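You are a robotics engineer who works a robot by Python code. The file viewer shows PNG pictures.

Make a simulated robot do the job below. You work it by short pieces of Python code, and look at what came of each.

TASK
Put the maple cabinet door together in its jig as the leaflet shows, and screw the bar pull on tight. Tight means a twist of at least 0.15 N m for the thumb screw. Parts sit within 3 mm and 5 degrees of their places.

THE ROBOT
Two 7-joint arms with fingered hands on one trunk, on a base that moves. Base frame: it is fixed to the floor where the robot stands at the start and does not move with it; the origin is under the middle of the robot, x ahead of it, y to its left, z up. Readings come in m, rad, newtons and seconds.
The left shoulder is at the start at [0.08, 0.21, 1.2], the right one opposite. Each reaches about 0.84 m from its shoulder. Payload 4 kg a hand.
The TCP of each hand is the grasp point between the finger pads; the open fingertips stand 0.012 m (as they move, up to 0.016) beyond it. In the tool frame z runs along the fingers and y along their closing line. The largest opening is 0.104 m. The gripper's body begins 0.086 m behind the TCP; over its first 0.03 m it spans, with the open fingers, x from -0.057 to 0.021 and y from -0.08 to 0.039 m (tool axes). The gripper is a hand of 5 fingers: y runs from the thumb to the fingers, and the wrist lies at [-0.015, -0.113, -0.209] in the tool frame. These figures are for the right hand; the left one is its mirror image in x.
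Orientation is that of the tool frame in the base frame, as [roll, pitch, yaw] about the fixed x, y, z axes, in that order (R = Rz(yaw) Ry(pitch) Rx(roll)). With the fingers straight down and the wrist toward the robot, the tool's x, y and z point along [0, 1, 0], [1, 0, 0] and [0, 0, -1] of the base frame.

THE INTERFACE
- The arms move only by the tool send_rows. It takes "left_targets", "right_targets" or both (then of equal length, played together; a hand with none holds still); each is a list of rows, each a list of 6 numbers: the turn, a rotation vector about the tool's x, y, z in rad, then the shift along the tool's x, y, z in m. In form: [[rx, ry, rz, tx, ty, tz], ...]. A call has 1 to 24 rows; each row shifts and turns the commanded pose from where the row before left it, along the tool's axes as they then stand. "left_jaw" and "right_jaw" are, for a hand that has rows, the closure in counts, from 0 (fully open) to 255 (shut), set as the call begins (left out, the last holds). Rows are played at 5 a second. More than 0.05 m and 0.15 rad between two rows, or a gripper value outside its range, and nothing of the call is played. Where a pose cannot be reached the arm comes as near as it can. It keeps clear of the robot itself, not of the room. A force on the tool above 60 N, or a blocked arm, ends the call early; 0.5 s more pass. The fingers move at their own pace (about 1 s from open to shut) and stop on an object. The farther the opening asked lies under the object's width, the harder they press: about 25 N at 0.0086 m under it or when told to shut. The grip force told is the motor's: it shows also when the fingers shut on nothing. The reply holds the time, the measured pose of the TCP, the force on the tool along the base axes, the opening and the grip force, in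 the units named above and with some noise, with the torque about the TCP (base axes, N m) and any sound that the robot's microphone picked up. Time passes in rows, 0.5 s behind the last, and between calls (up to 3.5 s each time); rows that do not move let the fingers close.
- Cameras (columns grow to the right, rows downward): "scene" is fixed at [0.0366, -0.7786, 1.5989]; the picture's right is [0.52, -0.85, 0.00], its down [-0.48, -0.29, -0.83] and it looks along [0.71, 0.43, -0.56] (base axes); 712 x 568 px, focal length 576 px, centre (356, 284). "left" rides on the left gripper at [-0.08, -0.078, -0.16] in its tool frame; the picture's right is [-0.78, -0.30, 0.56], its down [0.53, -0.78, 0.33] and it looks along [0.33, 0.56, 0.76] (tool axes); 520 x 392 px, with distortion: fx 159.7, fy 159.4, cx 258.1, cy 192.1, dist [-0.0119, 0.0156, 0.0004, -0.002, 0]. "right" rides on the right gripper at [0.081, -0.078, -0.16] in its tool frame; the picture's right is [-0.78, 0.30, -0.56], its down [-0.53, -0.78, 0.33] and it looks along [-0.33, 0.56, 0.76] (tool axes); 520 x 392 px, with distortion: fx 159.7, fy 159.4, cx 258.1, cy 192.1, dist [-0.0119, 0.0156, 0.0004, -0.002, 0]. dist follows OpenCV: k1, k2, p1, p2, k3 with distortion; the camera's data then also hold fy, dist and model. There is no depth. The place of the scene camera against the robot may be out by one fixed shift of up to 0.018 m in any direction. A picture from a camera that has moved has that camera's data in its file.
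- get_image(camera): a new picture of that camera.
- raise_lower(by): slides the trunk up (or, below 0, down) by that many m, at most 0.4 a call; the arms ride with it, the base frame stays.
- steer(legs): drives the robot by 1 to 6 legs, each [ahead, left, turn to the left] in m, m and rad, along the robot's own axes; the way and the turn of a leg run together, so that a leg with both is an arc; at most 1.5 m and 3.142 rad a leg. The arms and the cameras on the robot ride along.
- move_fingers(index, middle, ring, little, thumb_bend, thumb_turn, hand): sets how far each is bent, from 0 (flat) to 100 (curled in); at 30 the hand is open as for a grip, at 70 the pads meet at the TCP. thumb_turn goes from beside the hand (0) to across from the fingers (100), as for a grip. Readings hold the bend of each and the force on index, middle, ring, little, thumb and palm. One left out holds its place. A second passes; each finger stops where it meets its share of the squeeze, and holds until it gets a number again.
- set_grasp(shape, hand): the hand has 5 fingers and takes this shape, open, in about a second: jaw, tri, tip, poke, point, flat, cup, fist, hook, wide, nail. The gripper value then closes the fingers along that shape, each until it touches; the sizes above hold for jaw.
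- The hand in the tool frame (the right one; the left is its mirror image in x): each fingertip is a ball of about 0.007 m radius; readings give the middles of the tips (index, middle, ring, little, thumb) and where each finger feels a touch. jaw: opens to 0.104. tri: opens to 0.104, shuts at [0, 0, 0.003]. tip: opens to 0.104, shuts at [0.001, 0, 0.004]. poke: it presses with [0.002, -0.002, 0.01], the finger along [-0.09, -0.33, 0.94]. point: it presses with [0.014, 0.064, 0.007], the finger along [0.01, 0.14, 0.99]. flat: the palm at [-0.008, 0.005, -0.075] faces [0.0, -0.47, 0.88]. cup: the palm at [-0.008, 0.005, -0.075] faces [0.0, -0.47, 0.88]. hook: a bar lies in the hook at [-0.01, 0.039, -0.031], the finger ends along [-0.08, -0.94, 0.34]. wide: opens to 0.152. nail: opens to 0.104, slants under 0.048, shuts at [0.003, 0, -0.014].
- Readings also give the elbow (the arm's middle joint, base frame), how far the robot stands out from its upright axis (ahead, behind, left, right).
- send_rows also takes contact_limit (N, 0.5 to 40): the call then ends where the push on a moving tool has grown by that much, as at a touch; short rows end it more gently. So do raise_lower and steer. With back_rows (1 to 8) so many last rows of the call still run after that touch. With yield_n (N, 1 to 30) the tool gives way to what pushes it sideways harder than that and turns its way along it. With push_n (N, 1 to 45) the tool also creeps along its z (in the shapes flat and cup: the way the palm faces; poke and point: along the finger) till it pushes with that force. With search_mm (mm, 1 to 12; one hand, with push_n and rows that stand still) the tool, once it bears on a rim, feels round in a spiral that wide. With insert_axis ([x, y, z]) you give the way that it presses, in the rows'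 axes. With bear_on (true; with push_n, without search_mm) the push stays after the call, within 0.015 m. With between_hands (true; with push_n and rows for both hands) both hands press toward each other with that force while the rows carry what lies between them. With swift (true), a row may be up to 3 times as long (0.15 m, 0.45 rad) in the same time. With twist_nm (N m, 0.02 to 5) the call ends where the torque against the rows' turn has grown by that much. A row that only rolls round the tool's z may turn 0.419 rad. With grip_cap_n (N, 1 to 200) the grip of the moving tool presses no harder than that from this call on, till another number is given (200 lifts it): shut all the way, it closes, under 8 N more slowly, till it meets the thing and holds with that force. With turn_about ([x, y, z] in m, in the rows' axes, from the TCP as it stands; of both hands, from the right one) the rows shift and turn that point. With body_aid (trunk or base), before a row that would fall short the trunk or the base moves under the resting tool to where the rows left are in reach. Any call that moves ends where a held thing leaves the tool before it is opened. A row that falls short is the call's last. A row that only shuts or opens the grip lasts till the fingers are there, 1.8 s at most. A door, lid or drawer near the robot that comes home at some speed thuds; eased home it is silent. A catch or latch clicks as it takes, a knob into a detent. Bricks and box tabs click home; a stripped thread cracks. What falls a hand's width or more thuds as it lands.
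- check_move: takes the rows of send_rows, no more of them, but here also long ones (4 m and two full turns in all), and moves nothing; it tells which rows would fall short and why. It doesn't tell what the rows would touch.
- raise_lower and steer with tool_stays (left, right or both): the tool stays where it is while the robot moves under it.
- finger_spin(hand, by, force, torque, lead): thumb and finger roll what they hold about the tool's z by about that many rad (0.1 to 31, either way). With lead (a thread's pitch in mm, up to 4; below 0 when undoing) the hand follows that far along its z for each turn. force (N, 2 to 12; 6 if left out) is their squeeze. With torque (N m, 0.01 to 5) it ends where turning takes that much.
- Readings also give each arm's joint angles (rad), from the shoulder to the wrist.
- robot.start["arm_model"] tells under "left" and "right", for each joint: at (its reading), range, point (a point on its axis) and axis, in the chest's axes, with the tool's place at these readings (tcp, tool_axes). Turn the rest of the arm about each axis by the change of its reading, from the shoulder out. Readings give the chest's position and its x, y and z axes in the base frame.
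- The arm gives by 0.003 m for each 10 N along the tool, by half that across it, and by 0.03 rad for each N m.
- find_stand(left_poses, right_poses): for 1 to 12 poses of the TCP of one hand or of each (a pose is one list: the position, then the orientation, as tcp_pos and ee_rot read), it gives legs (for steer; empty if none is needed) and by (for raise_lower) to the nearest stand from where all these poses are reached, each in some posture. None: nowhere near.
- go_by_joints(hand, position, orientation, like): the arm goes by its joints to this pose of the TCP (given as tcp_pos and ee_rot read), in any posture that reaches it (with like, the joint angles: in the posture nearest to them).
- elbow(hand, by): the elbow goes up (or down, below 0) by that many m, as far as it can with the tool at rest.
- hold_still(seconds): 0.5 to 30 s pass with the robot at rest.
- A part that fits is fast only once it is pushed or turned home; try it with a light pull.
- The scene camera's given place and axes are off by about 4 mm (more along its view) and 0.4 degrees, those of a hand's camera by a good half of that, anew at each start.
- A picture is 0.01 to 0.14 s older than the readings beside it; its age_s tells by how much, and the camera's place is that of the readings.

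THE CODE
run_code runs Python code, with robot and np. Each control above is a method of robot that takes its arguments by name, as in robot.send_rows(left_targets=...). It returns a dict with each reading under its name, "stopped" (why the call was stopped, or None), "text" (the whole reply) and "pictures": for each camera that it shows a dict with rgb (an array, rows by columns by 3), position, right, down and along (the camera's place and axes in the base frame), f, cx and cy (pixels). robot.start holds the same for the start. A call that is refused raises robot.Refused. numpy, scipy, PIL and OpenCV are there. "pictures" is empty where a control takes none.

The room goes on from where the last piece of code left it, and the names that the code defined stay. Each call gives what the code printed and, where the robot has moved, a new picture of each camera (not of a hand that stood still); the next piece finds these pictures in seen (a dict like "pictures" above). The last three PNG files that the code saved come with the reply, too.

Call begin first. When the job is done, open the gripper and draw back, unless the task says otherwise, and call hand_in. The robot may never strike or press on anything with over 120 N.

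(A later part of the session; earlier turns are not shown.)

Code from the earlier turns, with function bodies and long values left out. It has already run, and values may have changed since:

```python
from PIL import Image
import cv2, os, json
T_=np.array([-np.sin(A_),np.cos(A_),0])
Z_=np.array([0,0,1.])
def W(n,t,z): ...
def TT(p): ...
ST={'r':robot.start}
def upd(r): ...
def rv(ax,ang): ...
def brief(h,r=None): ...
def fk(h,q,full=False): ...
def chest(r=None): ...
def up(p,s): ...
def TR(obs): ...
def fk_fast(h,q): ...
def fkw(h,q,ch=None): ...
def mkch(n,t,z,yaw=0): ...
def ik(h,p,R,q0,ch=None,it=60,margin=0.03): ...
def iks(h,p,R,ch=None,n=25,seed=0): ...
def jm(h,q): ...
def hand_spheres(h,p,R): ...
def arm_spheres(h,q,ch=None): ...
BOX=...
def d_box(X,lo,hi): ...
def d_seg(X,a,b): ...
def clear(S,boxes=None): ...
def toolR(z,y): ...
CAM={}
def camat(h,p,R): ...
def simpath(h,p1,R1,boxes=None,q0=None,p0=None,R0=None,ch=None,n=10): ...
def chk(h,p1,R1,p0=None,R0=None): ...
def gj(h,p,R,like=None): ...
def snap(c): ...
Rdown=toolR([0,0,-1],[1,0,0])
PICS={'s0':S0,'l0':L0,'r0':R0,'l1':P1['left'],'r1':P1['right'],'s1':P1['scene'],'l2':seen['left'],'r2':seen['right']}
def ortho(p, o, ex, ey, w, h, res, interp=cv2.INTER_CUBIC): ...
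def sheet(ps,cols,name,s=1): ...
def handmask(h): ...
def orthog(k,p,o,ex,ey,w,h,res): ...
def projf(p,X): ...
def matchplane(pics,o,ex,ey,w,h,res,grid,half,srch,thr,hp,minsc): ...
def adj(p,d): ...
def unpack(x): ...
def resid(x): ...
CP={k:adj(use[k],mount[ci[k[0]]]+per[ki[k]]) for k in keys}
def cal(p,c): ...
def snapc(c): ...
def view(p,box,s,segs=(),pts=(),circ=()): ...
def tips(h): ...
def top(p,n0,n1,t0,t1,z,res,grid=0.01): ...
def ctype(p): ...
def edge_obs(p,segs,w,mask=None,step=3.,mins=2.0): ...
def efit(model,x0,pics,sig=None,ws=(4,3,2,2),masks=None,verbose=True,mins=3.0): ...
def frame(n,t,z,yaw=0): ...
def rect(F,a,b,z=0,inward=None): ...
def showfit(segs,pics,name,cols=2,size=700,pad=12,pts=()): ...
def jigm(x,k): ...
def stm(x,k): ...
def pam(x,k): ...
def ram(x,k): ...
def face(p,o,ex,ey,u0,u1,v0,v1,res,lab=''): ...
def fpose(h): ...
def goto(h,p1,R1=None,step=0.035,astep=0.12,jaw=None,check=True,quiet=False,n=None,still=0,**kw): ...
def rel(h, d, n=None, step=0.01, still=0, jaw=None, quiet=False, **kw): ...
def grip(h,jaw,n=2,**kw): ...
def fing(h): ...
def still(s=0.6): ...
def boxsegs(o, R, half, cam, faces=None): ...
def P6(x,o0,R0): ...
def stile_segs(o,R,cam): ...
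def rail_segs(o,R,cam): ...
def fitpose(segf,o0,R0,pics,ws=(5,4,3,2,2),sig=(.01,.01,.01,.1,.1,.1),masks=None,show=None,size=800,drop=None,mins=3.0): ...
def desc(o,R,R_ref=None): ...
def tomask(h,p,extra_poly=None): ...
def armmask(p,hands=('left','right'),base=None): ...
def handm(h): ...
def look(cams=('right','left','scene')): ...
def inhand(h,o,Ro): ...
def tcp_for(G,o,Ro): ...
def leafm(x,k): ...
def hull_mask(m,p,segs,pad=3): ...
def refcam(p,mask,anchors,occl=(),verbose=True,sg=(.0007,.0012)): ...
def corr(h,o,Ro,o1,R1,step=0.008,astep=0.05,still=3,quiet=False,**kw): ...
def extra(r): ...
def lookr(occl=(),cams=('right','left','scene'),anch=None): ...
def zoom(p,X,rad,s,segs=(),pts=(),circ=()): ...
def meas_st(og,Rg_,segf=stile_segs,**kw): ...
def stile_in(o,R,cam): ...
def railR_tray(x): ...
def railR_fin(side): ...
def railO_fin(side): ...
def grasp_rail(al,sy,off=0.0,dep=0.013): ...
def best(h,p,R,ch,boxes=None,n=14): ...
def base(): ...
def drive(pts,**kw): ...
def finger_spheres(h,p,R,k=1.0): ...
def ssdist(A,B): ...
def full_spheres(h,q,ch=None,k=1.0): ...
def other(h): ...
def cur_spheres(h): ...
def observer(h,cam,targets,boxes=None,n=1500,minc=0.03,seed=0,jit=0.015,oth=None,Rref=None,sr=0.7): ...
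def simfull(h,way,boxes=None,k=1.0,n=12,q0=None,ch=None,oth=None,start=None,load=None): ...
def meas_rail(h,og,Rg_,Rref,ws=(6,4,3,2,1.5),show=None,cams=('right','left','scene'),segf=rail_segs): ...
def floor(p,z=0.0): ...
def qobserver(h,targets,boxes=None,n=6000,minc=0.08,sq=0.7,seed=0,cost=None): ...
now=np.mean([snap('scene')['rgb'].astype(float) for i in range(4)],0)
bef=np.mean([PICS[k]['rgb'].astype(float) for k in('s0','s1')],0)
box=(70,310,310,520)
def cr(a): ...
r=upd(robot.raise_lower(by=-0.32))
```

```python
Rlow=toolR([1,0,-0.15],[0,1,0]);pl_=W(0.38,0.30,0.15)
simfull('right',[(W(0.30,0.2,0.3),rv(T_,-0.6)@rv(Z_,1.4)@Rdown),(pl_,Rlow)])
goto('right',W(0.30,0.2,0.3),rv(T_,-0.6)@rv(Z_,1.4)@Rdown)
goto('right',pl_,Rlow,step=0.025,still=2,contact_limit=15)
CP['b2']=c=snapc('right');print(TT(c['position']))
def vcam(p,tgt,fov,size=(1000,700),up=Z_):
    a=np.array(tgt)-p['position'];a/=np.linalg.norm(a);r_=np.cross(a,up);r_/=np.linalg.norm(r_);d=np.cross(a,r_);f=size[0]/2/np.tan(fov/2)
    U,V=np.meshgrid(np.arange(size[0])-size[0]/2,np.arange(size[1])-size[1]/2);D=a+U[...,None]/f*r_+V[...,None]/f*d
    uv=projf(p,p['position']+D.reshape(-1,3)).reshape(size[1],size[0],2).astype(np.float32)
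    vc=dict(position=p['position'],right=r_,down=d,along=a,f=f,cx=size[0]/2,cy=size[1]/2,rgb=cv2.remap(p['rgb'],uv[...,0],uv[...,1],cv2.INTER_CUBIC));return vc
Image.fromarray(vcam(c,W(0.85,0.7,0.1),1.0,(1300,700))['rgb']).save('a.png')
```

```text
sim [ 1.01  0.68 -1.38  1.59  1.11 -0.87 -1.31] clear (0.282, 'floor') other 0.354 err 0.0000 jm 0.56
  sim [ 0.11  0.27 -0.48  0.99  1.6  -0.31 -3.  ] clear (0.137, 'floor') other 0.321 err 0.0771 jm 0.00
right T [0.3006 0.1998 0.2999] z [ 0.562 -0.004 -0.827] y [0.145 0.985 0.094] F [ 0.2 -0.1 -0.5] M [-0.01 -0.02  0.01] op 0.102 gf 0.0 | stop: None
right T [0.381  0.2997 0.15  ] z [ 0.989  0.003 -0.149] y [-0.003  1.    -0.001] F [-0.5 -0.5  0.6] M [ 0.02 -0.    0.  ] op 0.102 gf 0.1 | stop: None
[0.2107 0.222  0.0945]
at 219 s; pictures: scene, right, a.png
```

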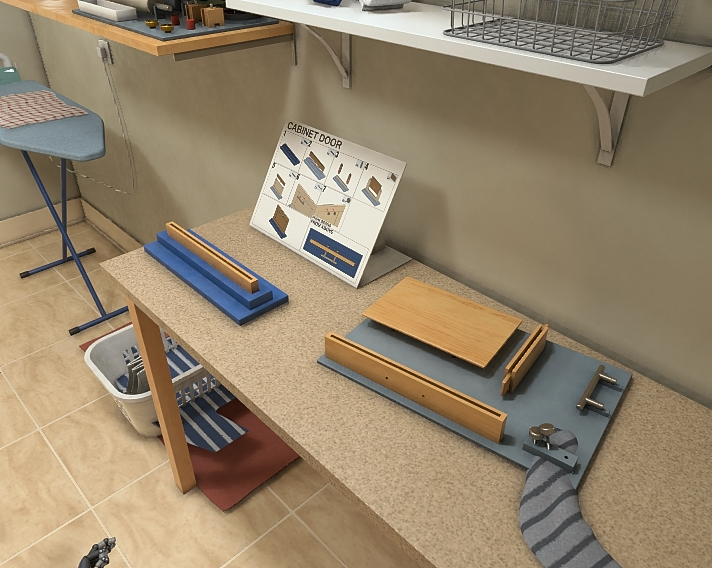

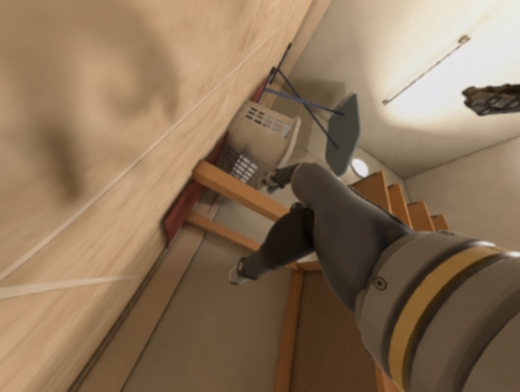

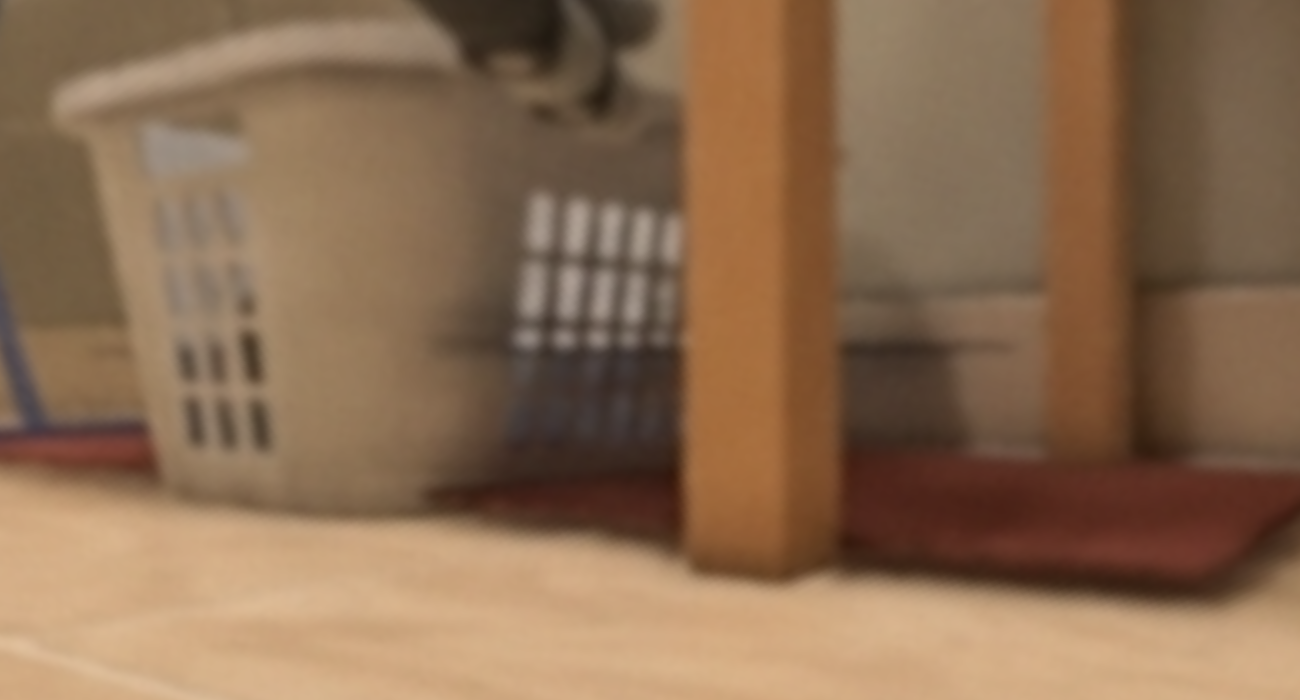

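```python
goto('right',W(0.30,0.2,0.3),rv(T_,-0.6)@rv(Z_,1.4)@Rdown)
goto('right',W(0.15,0.02,0.40),Rdown)
drive([(-0.2,0.85)],contact_limit=20)
BOX['basket']=([0.60,0.66,0],[1.19,1.08,0.27]);BOX['iron']=([0.65,1.25,0.7],[1.19,2.5,0.9]);BOX['ironleg']=([0.68,1.5,0],[1.1,2.3,0.8])
RlowL=toolR([1,0,-0.15],[0,-1,0]);pl_=W(0.42,0.98,0.13)
way=[(W(0.35,1.05,0.3),rv(T_,-0.6)@rv(Z_,-1.4)@Rdown),(pl_,RlowL)]
simfull('left',way)
goto('left',*way[0]);goto('left',*way[1],step=0.025,still=2,contact_limit=15)
CP['b3']=c=snapc('left');print(TT(c['position']))
Image.fromarray(vcam(c,W(0.75,0.95,0.1),1.3,(1300,700))['rgb']).save('a.png')
```

```text
right T [0.2994 0.2004 0.3007] z [ 0.572  0.005 -0.821] y [0.141 0.985 0.104] F [-0.4  0.6  0.7] M [ 0.    0.02 -0.04] op 0.102 gf 0.1 | stop: None
right T [0.1505 0.0209 0.401 ] z [-0.003 -0.004 -1.   ] y [ 1.    -0.006 -0.003] F [-0.  -0.6 -0.5] M [ 0.03  0.02 -0.05] op 0.102 gf 0.0 | stop: None
base [-0.2002  0.8473  0.005 ] z 0.6479 None
   left [0.197  1.1412 0.3999] clear (0.32, 'floor') elbow [-0.11  1.2   0.39]
   right [0.1965 0.5412 0.401 ] clear (0.405, 'legFL') elbow [-0.15  0.39  0.47]
  sim [ 1.12  0.71 -1.31  1.52  1.28 -0.97 -1.54] clear (0.214, 'basket') other 0.367 err 0.0000 jm 0.37
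  sim [ 0.58  0.26 -0.76  1.01  1.61 -0.5  -3.  ] clear (0.131, 'floor') other 0.366 err 0.0916 jm 0.00
left T [0.3492 1.0499 0.3013] z [ 0.568  0.    -0.823] y [ 0.136 -0.986  0.094] F [-0.2  0.1  0.3] M [ 0.04  0.   -0.01] op 0.1036 gf 0.0 | stop: None
NOT MOVED: left hand would fall short: row 4, 5 (row 4: joint 7 at its end (1 is at the shoulder); short by 0.023 m and 0.105 rad; another posture of the arm reaches the last pose; with body_aid the robot looks for a place from which the rows are in reach)
left fingertips at the last pose, as now bent (base frame): [[0.646, 0.782, 0.123], [0.649, 0.78, 0.14], [0.648, 0.78, 0.158], [0.632, 0.787, 0.175], [0.675, 0.895, 0.129]]
[0.1904 1.1126 0.3759]
at 238 s; pictures: scene, right, left, a.png
```

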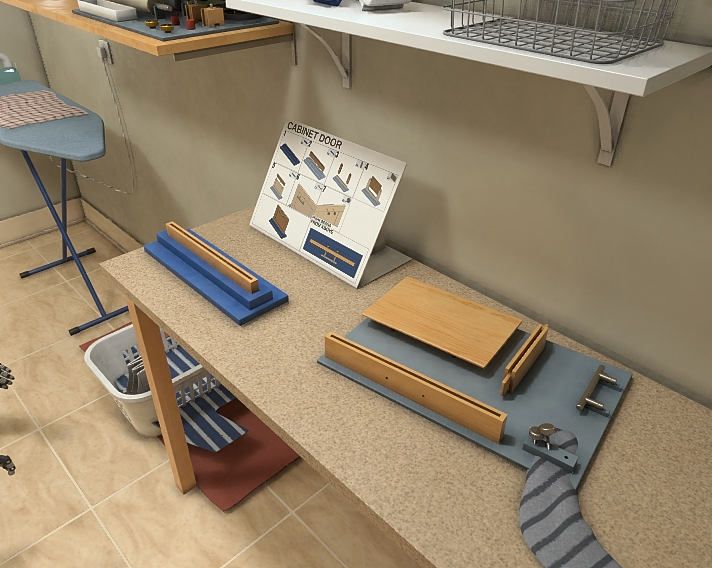

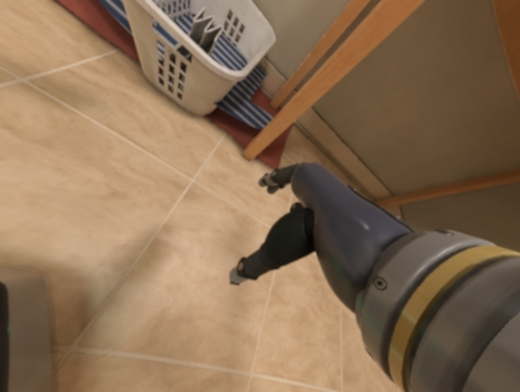

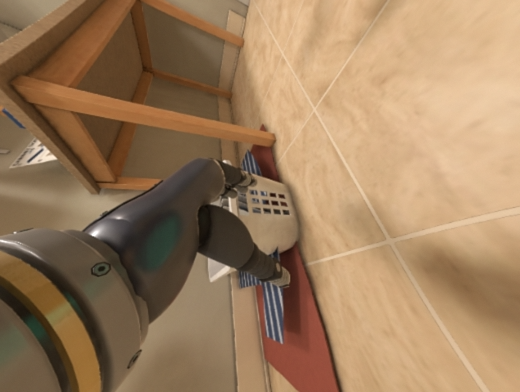

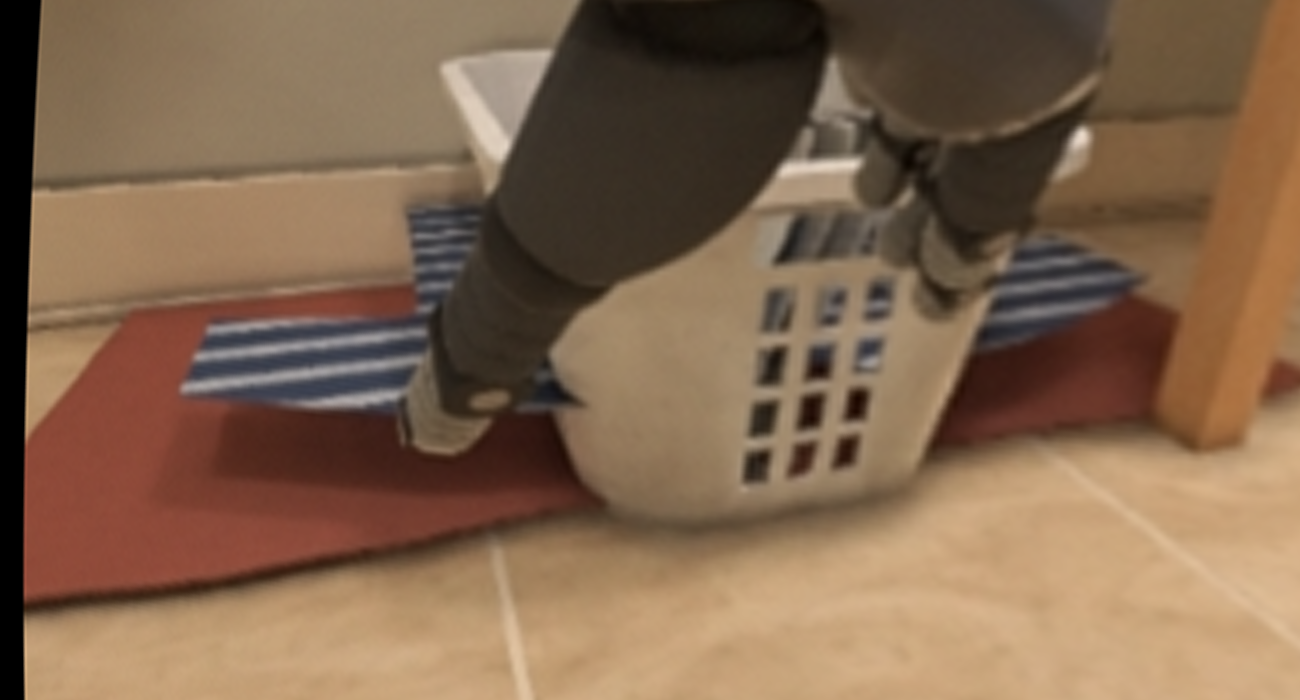

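```python
def lowpose(cam,al,yaw):
    R=rv(Z_,yaw)@rv(T_,-al)@rv(Z_,-np.pi/2)@Rdown;return cam-R@CAM['left'][0],R
drive([(-0.08,0.80)],contact_limit=20)
way=[lowpose(W(0.33,1.10,0.2),1.0,0.3),lowpose(W(0.35,1.0,0.085),1.05,0.3),lowpose(W(0.35,0.72,0.085),1.05,0.3)]
q,sm=simfull('left',way);print([TT(w[0]) for w in way])
if sm[:,0].min()>0.02:
    goto('left',*way[0]);r=goto('left',*way[1],step=0.02,contact_limit=15)
    SC=[]
    for t in(1.0,0.95,0.90,0.86,0.82,0.77,0.72):
        r=goto('left',*lowpose(W(0.35,t,0.085),1.05,0.3),step=0.02,still=2,quiet=True)
        if r is None or r['stopped']:break
        SC.append(snapc('left'))
    sheet([vcam(c,W(0.63,0.86,0.07),0.6,(450,450)) for c in SC],4,'a.png')
```

```text
base [-0.0816  0.7998 -0.002 ] z 0.6477 None
   left [0.4702 1.0013 0.3011] clear (0.161, 'basket') elbow [0.06 1.19 0.41]
   right [0.3142 0.4913 0.4008] clear (0.287, 'legFL') elbow [-0.03  0.35  0.47]
  sim [ 1.1   0.44 -1.21  1.1   1.57 -0.48 -2.52] clear (0.035, 'basket') other 0.383 err 0.0000 jm 0.48
  sim [-0.03  0.33  0.17  0.7   1.47 -0.45 -3.  ] clear (0.019, 'basket') other 0.359 err 0.0338 jm 0.00
  sim [-0.61  0.75 -0.67  0.03  1.16  0.4  -1.61] clear (0.021, 'basket') other 0.262 err 0.0491 jm 0.00
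[array([0.5215, 1.0778, 0.1811]), array([0.5422, 0.978 , 0.0749]), array([0.5422, 0.698 , 0.0749])]
at 241 s; pictures: scene, right, left
```

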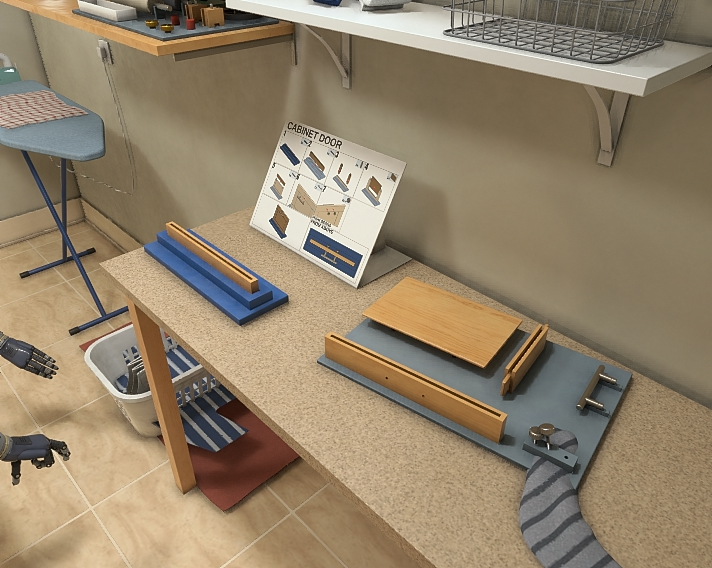

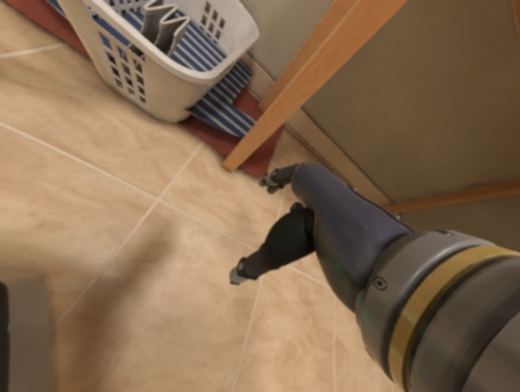

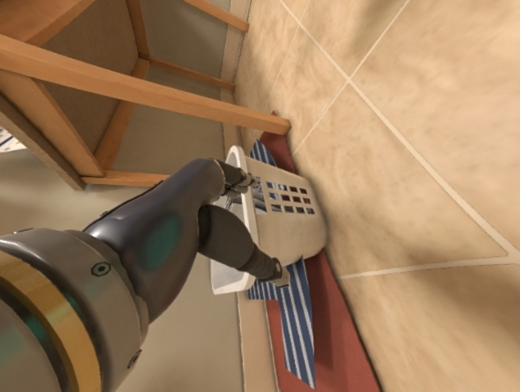

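```python
r=upd(robot.raise_lower(by=-0.02))
pa,Ra=lowpose(W(0.30,1.02,0.24),1.05,0.2);pb,Rb_=lowpose(W(0.32,1.02,0.085),1.05,0.2);pc,_=lowpose(W(0.32,0.82,0.085),1.05,0.2)
for q in iks('left',pa,Ra,n=25):
    if q[5]>0 and abs(q[6])<2 and abs(q[2])<1.6:
        print(q.round(2),TT(fkw('left',q)[2][3]).round(2));simfull('left',[(pb,Rb_),(pc,Rb_)],q0=q,start=(pa,Ra))
print(ST['r']['left_joint angles'])
```

```text
[-0.53  0.11  0.74  1.49 -2.22  0.82  0.75] [0.   0.99 0.33]
  sim [-0.33  0.32  0.83  0.76 -1.85  0.74 -0.08] clear (0.054, 'basket') other 0.351 err 0.0000 jm 0.67
  sim [-0.83  0.47  0.95  0.59 -1.38  0.33 -0.48] clear (0.054, 'basket') other 0.319 err 0.0000 jm 0.56
[ 1.32  0.41 -1.58  1.49 -2.07  0.43  1.17] [0.   1.13 0.35]
  sim [ 0.68  0.35 -0.96  0.76 -0.94  0.43 -0.18] clear (0.054, 'basket') other 0.374 err 0.0001 jm 0.56
  sim [-0.43  0.39 -0.05  0.59 -0.26  0.19 -0.99] clear (0.054, 'basket') other 0.329 err 0.0001 jm 0.56
[-0.86  0.17  1.16  1.49 -2.26  0.88  0.68] [0.01 0.97 0.33]
  sim [-0.47  0.39  1.17  0.76 -2.04  0.82 -0.12] clear (0.054, 'basket') other 0.341 err 0.0000 jm 0.63
  sim [-0.91  0.55  1.31  0.59 -1.68  0.42 -0.47] clear (0.054, 'basket') other 0.289 err 0.0000 jm 0.56
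[-1.84 -0.53  1.44  1.49 -2.08  0.32  1.33] [0.02 1.16 0.37]
  sim [-1.87 -0.36  1.45  0.93 -1.14  0.27  0.2 ] clear (0.001, 'floor') other 0.378 err 0.1213 jm 0.00
  sim [-0.92  0.58  1.41  0.59 -1.76  0.44 -0.48] clear (-0.009, 'floor') other 0.279 err 0.1483 jm 0.00
[1.129, 0.693, -1.295, 1.534, 1.274, -0.988, -1.555]
at 242 s; pictures: scene, right, left
```

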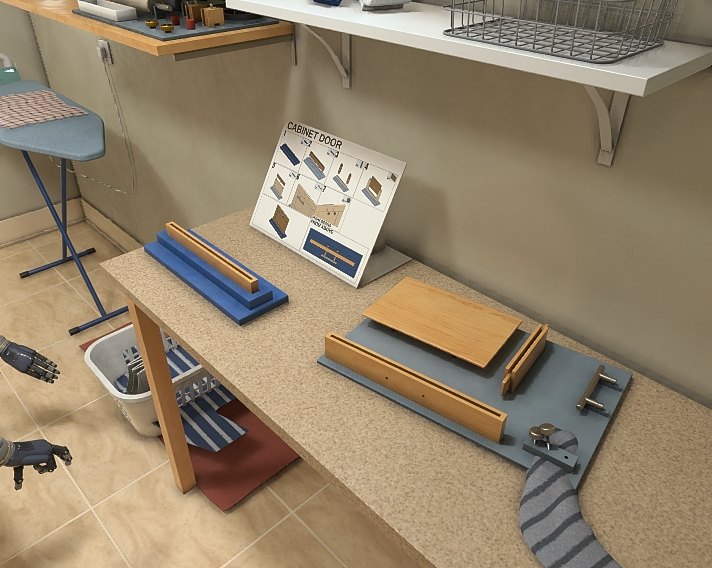

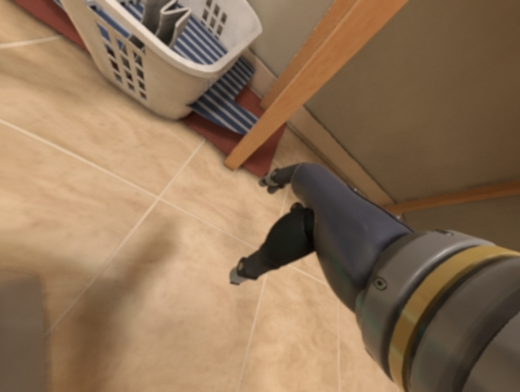

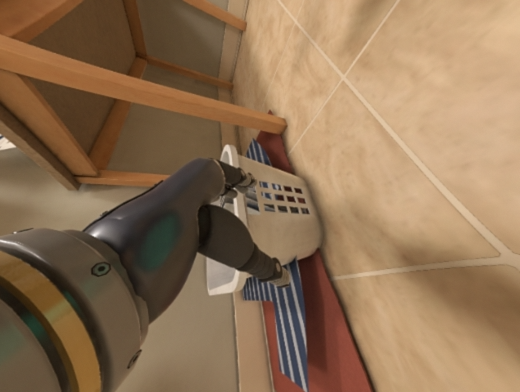

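```python
pa,Ra=lowpose(W(0.26,1.08,0.33),1.05,0.2)
q,e=ik('left',pa,Ra,np.array([1.32,0.41,-1.58,1.49,-2.07,0.43,1.17]));print(q,e)
q0=np.array(ST['r']['left_joint angles']);print([clear(full_spheres('left',q0+(q-q0)*f)) for f in np.linspace(0,1,8)])
gj('left',pa,Ra,q);print(ST['r']['left_joint angles'])
pb,Rb_=lowpose(W(0.33,1.08,0.085),1.05,0.2)
r=goto('left',pb,Rb_,step=0.02,still=2,contact_limit=15)
SC=[snapc('left')]
if r and not r['stopped']:
    for t in(0.72,0.66,0.61,0.57,0.53,0.48,0.43):
        r=upd(robot.steer(legs=[[float(-0.08-base()[0]),float(t-base()[1]),0]],contact_limit=15));still(0.5)
        SC.append(snapc('left'));print(TT(SC[-1]['position']),r['stopped'])
        if r['stopped']:break
    sheet([vcam(c,W(0.63,0.86,0.07),0.6,(450,450)) for c in SC],4,'a.png')
```

```text
[ 1.6303  0.4723 -1.5969  1.8099 -2.0457  0.7474  1.2392] 1.523811887905083e-05
[(0.098, 'basket'), (0.051, 'basket'), (0.068, 'basket'), (0.139, 'basket'), (0.187, 'basket'), (0.178, 'basket'), (0.157, 'basket'), (0.135, 'basket')]
left T [0.4482 1.04   0.3201] z [ 0.849  0.172 -0.5  ] y [ 0.196 -0.981 -0.004] F [ 0.6 -0.8  0.5] M [-0.01  0.02  0.04] op 0.1036 gf 0.1 | stop: None
[1.656, 0.475, -1.614, 1.817, -2.037, 0.752, 1.229]
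left T [0.5211 1.0365 0.0768] z [ 0.852  0.17  -0.496] y [ 0.197 -0.98   0.002] F [-0.2 -0.5  0.1] M [0.03 0.01 0.  ] op 0.1036 gf 0.2 | stop: None
[0.3418 0.9994 0.0831] None
[0.3391 0.9403 0.0824] None
[0.3403 0.8853 0.0831] None
[0.3418 0.8461 0.0824] None
[0.3407 0.8062 0.0816] None
[0.3405 0.7589 0.0819] None
[0.3411 0.7087 0.0832] None
at 273 s; pictures: scene, right, left, a.png
```

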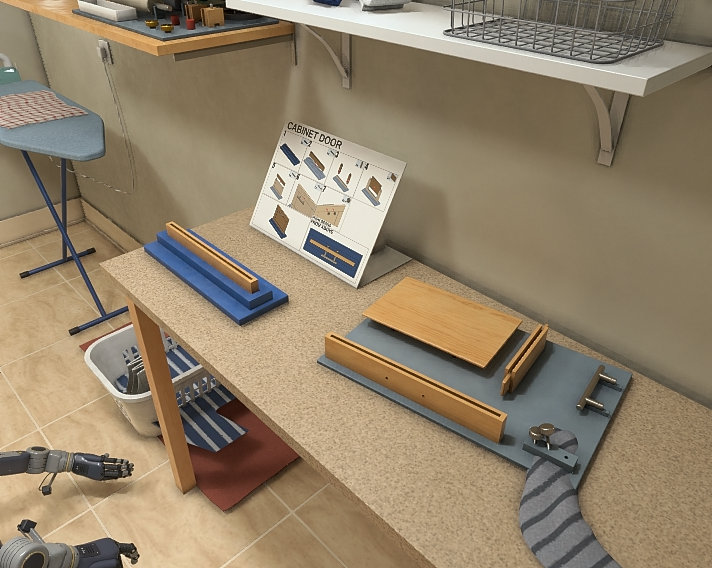

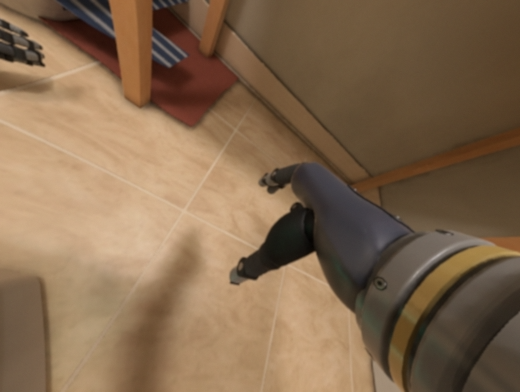

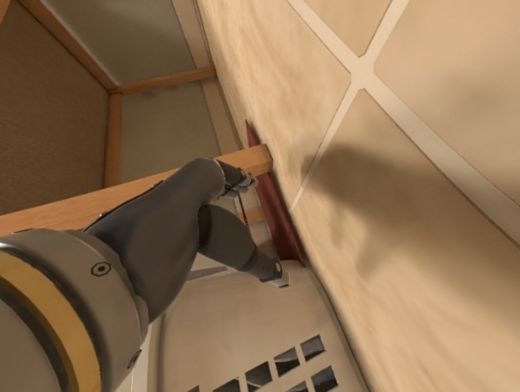

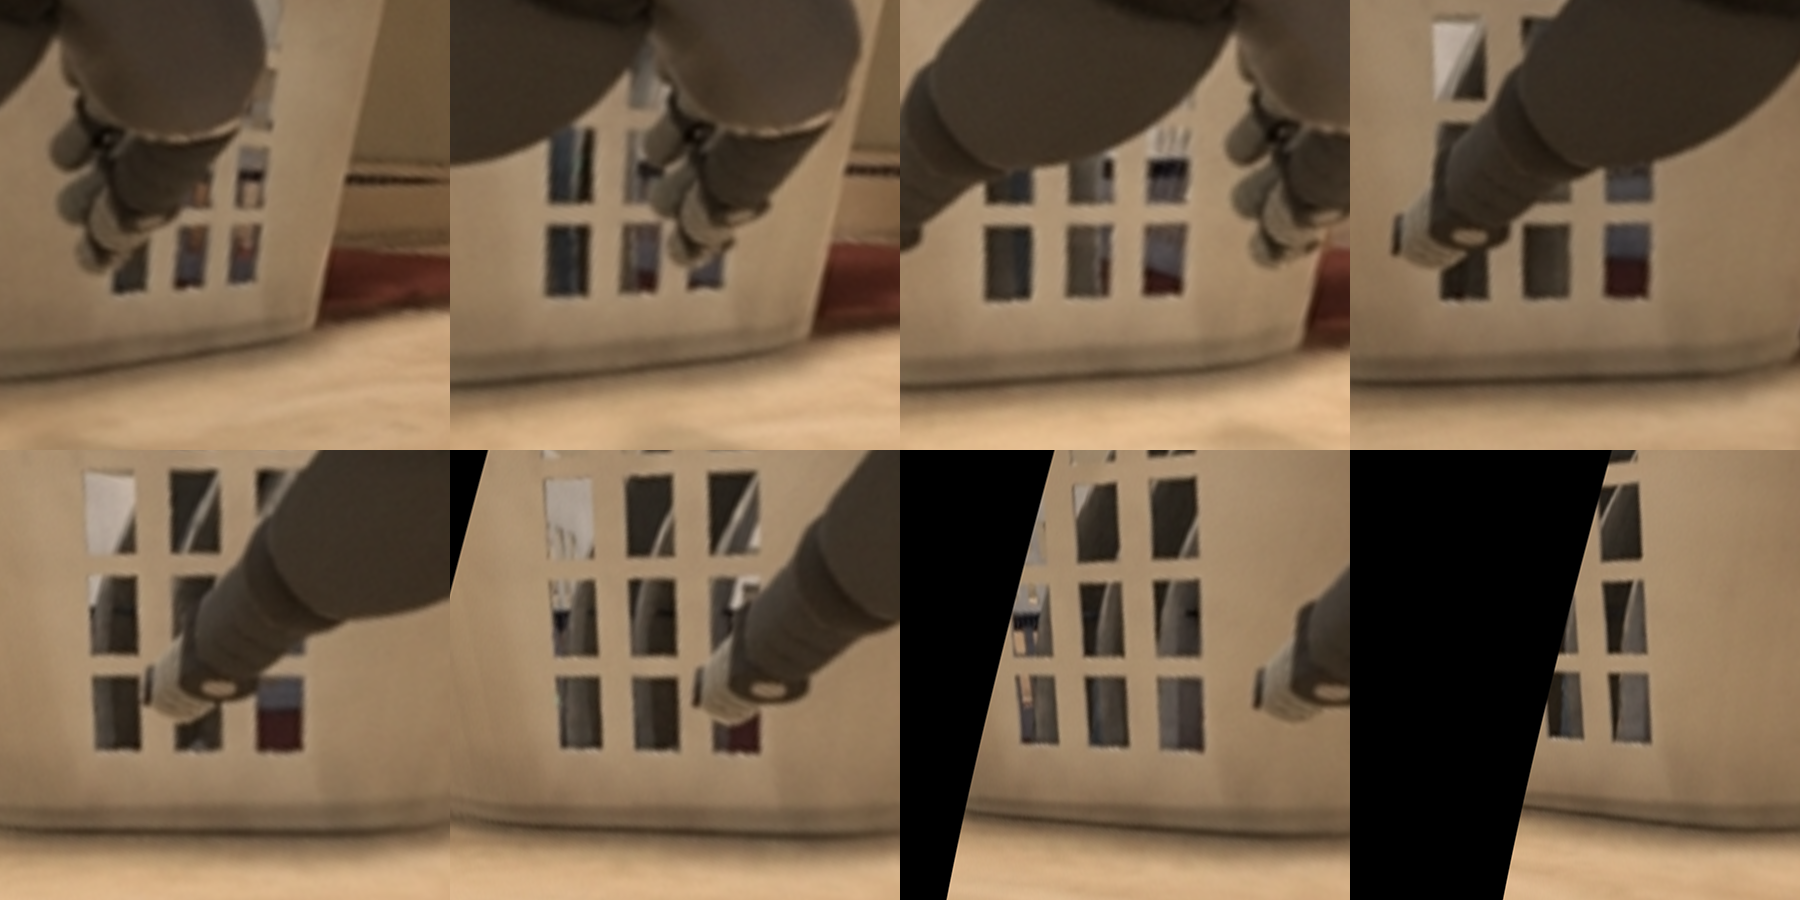

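```python
sheet([vcam(SC[0],W(0.9,1.05,0.05),1.2,(1400,420)),vcam(SC[-1],W(0.9,0.55,0.05),1.2,(1400,420)),vcam(snapc('right'),W(1.0,0.5,0.05),1.2,(1400,600))],1,'a.png')
```

```text
at 273 s; pictures: a.png
```

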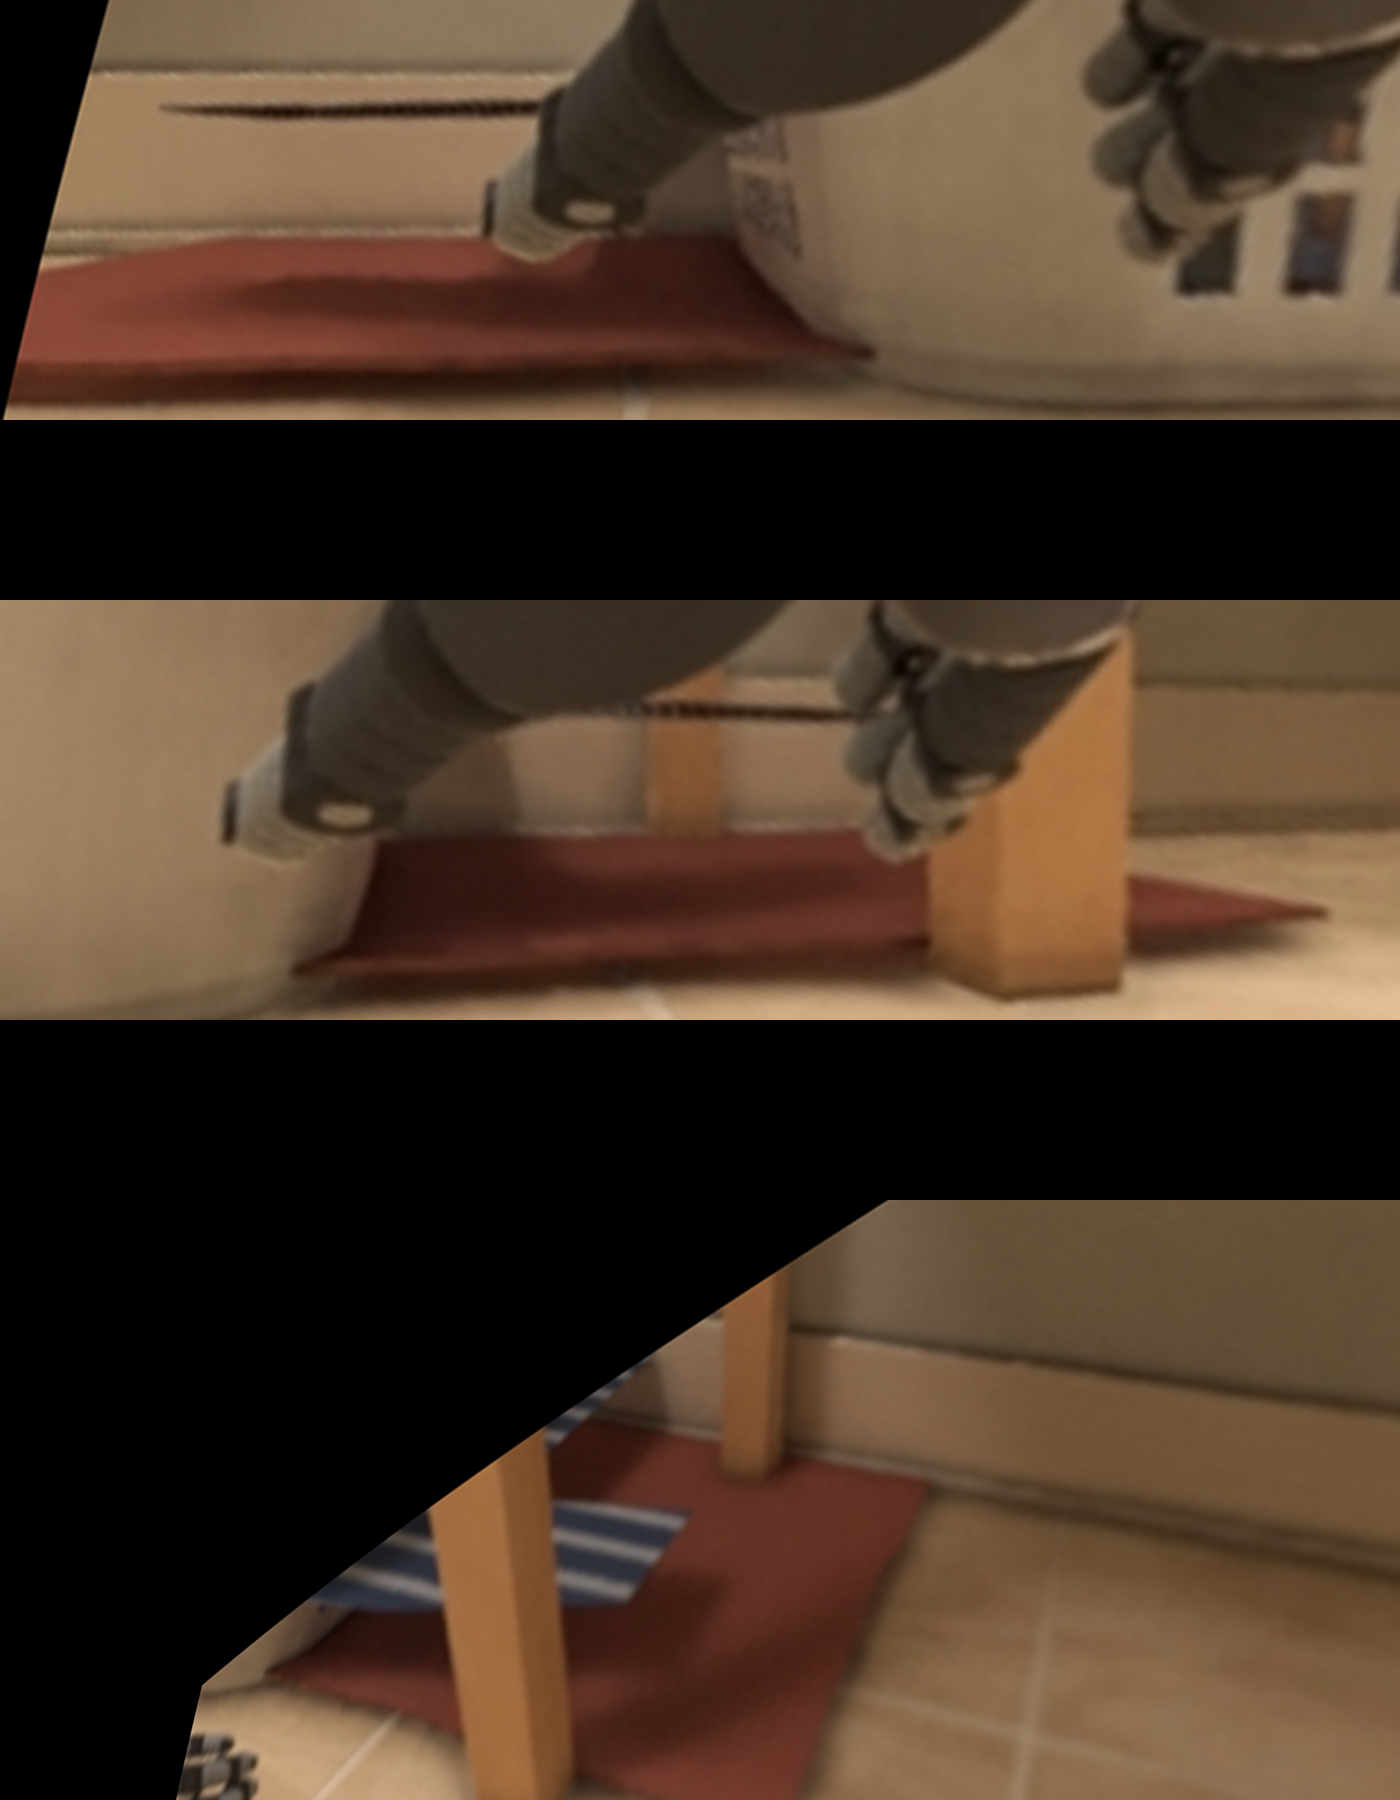

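```python
v1=vcam(SC[-1],W(0.9,0.55,0.05),1.2,(1400,420));v2=vcam(snapc('right'),W(1.0,0.5,0.05),1.2,(1400,600));v0=vcam(SC[0],W(0.9,1.05,0.05),1.2,(1400,420))
print('front right corner',TR([(v1,1328,313),(CP['s0'],222,511)]))
print('at basket right',TR([(v1,293,371),(v2,265,472)]))
print('back right',TR([(v2,930,282),(CP['fl0'],150+627/3.5,50+264/3.5)]))
print('sleeve',TR([(v2,690,310),(CP['s0'],70+(1675-960)/4,310+485/4)]))
def bright(a,g=2.2,k=1.6):return (255*np.clip((a/255.*k),0,1)**(1/1.3)).astype(np.uint8)
sheet([bright(vcam(SC[-1],W(0.68,0.56,0.015),0.7,(1500,260))['rgb']),bright(vcam(SC[-3],W(0.68,0.56,0.015),0.7,(1500,260))['rgb']),bright(vcam(SC[0],W(0.68,1.12,0.015),0.8,(1500,260))['rgb']),bright(vcam(CP['b2'],W(0.68,0.5,0.015),0.7,(1500,260))['rgb'])],1,'a.png')
```

```text
front right corner (array([0.6902, 0.3264, 0.0132]), array([0.0002, 0.0002]))
at basket right (array([0.692 , 0.7454, 0.0118]), array([0.0007, 0.0007]))
back right (array([1.1642, 0.3168, 0.0181]), array([0.0036, 0.0036]))
sleeve (array([0.8995, 0.4675, 0.1016]), array([0.0025, 0.0025]))
at 273 s; pictures: a.png
```

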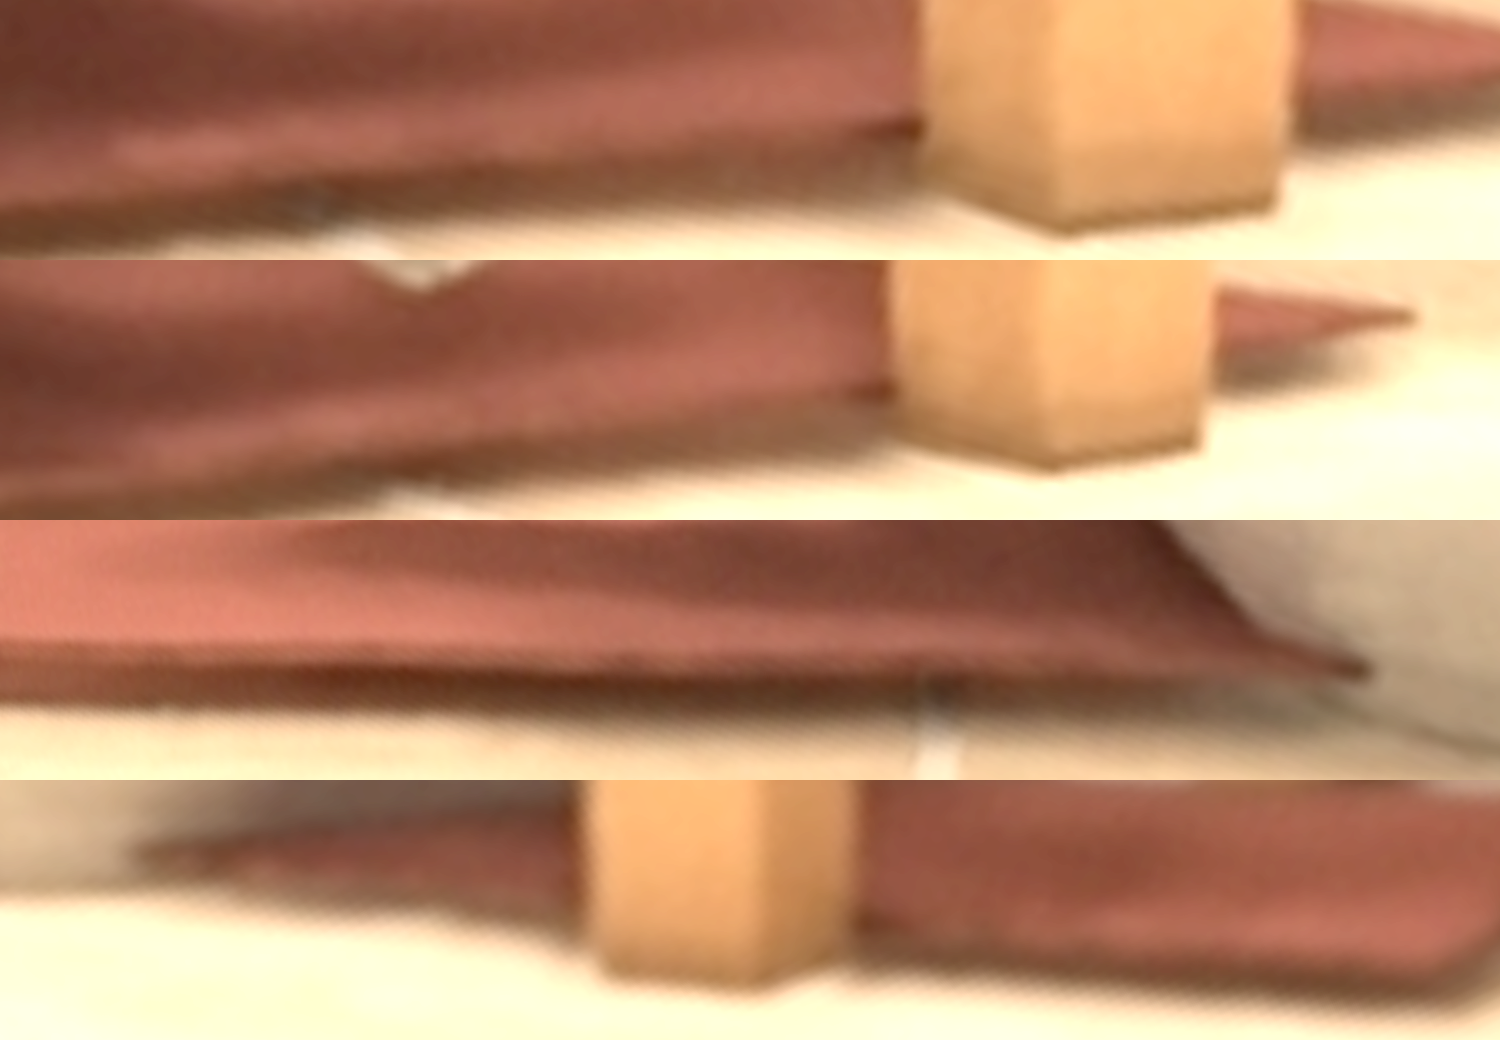

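```python
drive([(-0.08,1.0),(0.12,1.0)],contact_limit=15)
still(0.5);SD=[snapc('left')];print(TT(SD[-1]['position']))
for n in(0.18,0.24):
    r=upd(robot.steer(legs=[[float(n-base()[0]),0,0]],contact_limit=15));still(0.5)
    SD.append(snapc('left'));print(TT(SD[-1]['position']),r['stopped']);brief('left')
    if r['stopped']:break
sheet([bright(vcam(c,W(0.90,0.98,0.06),0.9,(1400,420))['rgb']) for c in SD],1,'a.png')
```

```text
base [ 0.1196  0.9924 -0.002 ] z 0.627 None
   left [0.7206 1.2305 0.0754] clear (0.058, 'floor') elbow [0.27 1.29 0.35]
   right [0.514  0.6836 0.3798] clear (0.155, 'legFL') elbow [0.17 0.54 0.45]
[0.5397 1.2698 0.0831]
[0.6012 1.2714 0.0824] None
left T [0.7816 1.2301 0.0757] z [ 0.852  0.168 -0.496] y [ 0.195 -0.981  0.003] F [0.3 0.1 0.6] M [ 0.01 -0.01 -0.02] op 0.1036 gf 0.1 | stop: None
[0.6609 1.27   0.0817] None
left T [0.8441 1.2298 0.0757] z [ 0.852  0.168 -0.496] y [ 0.195 -0.981  0.003] F [ 0.4 -0.3 -0.7] M [-0.    0.01  0.01] op 0.1036 gf 0.1 | stop: None
at 294 s; pictures: scene, right, left, a.png
```

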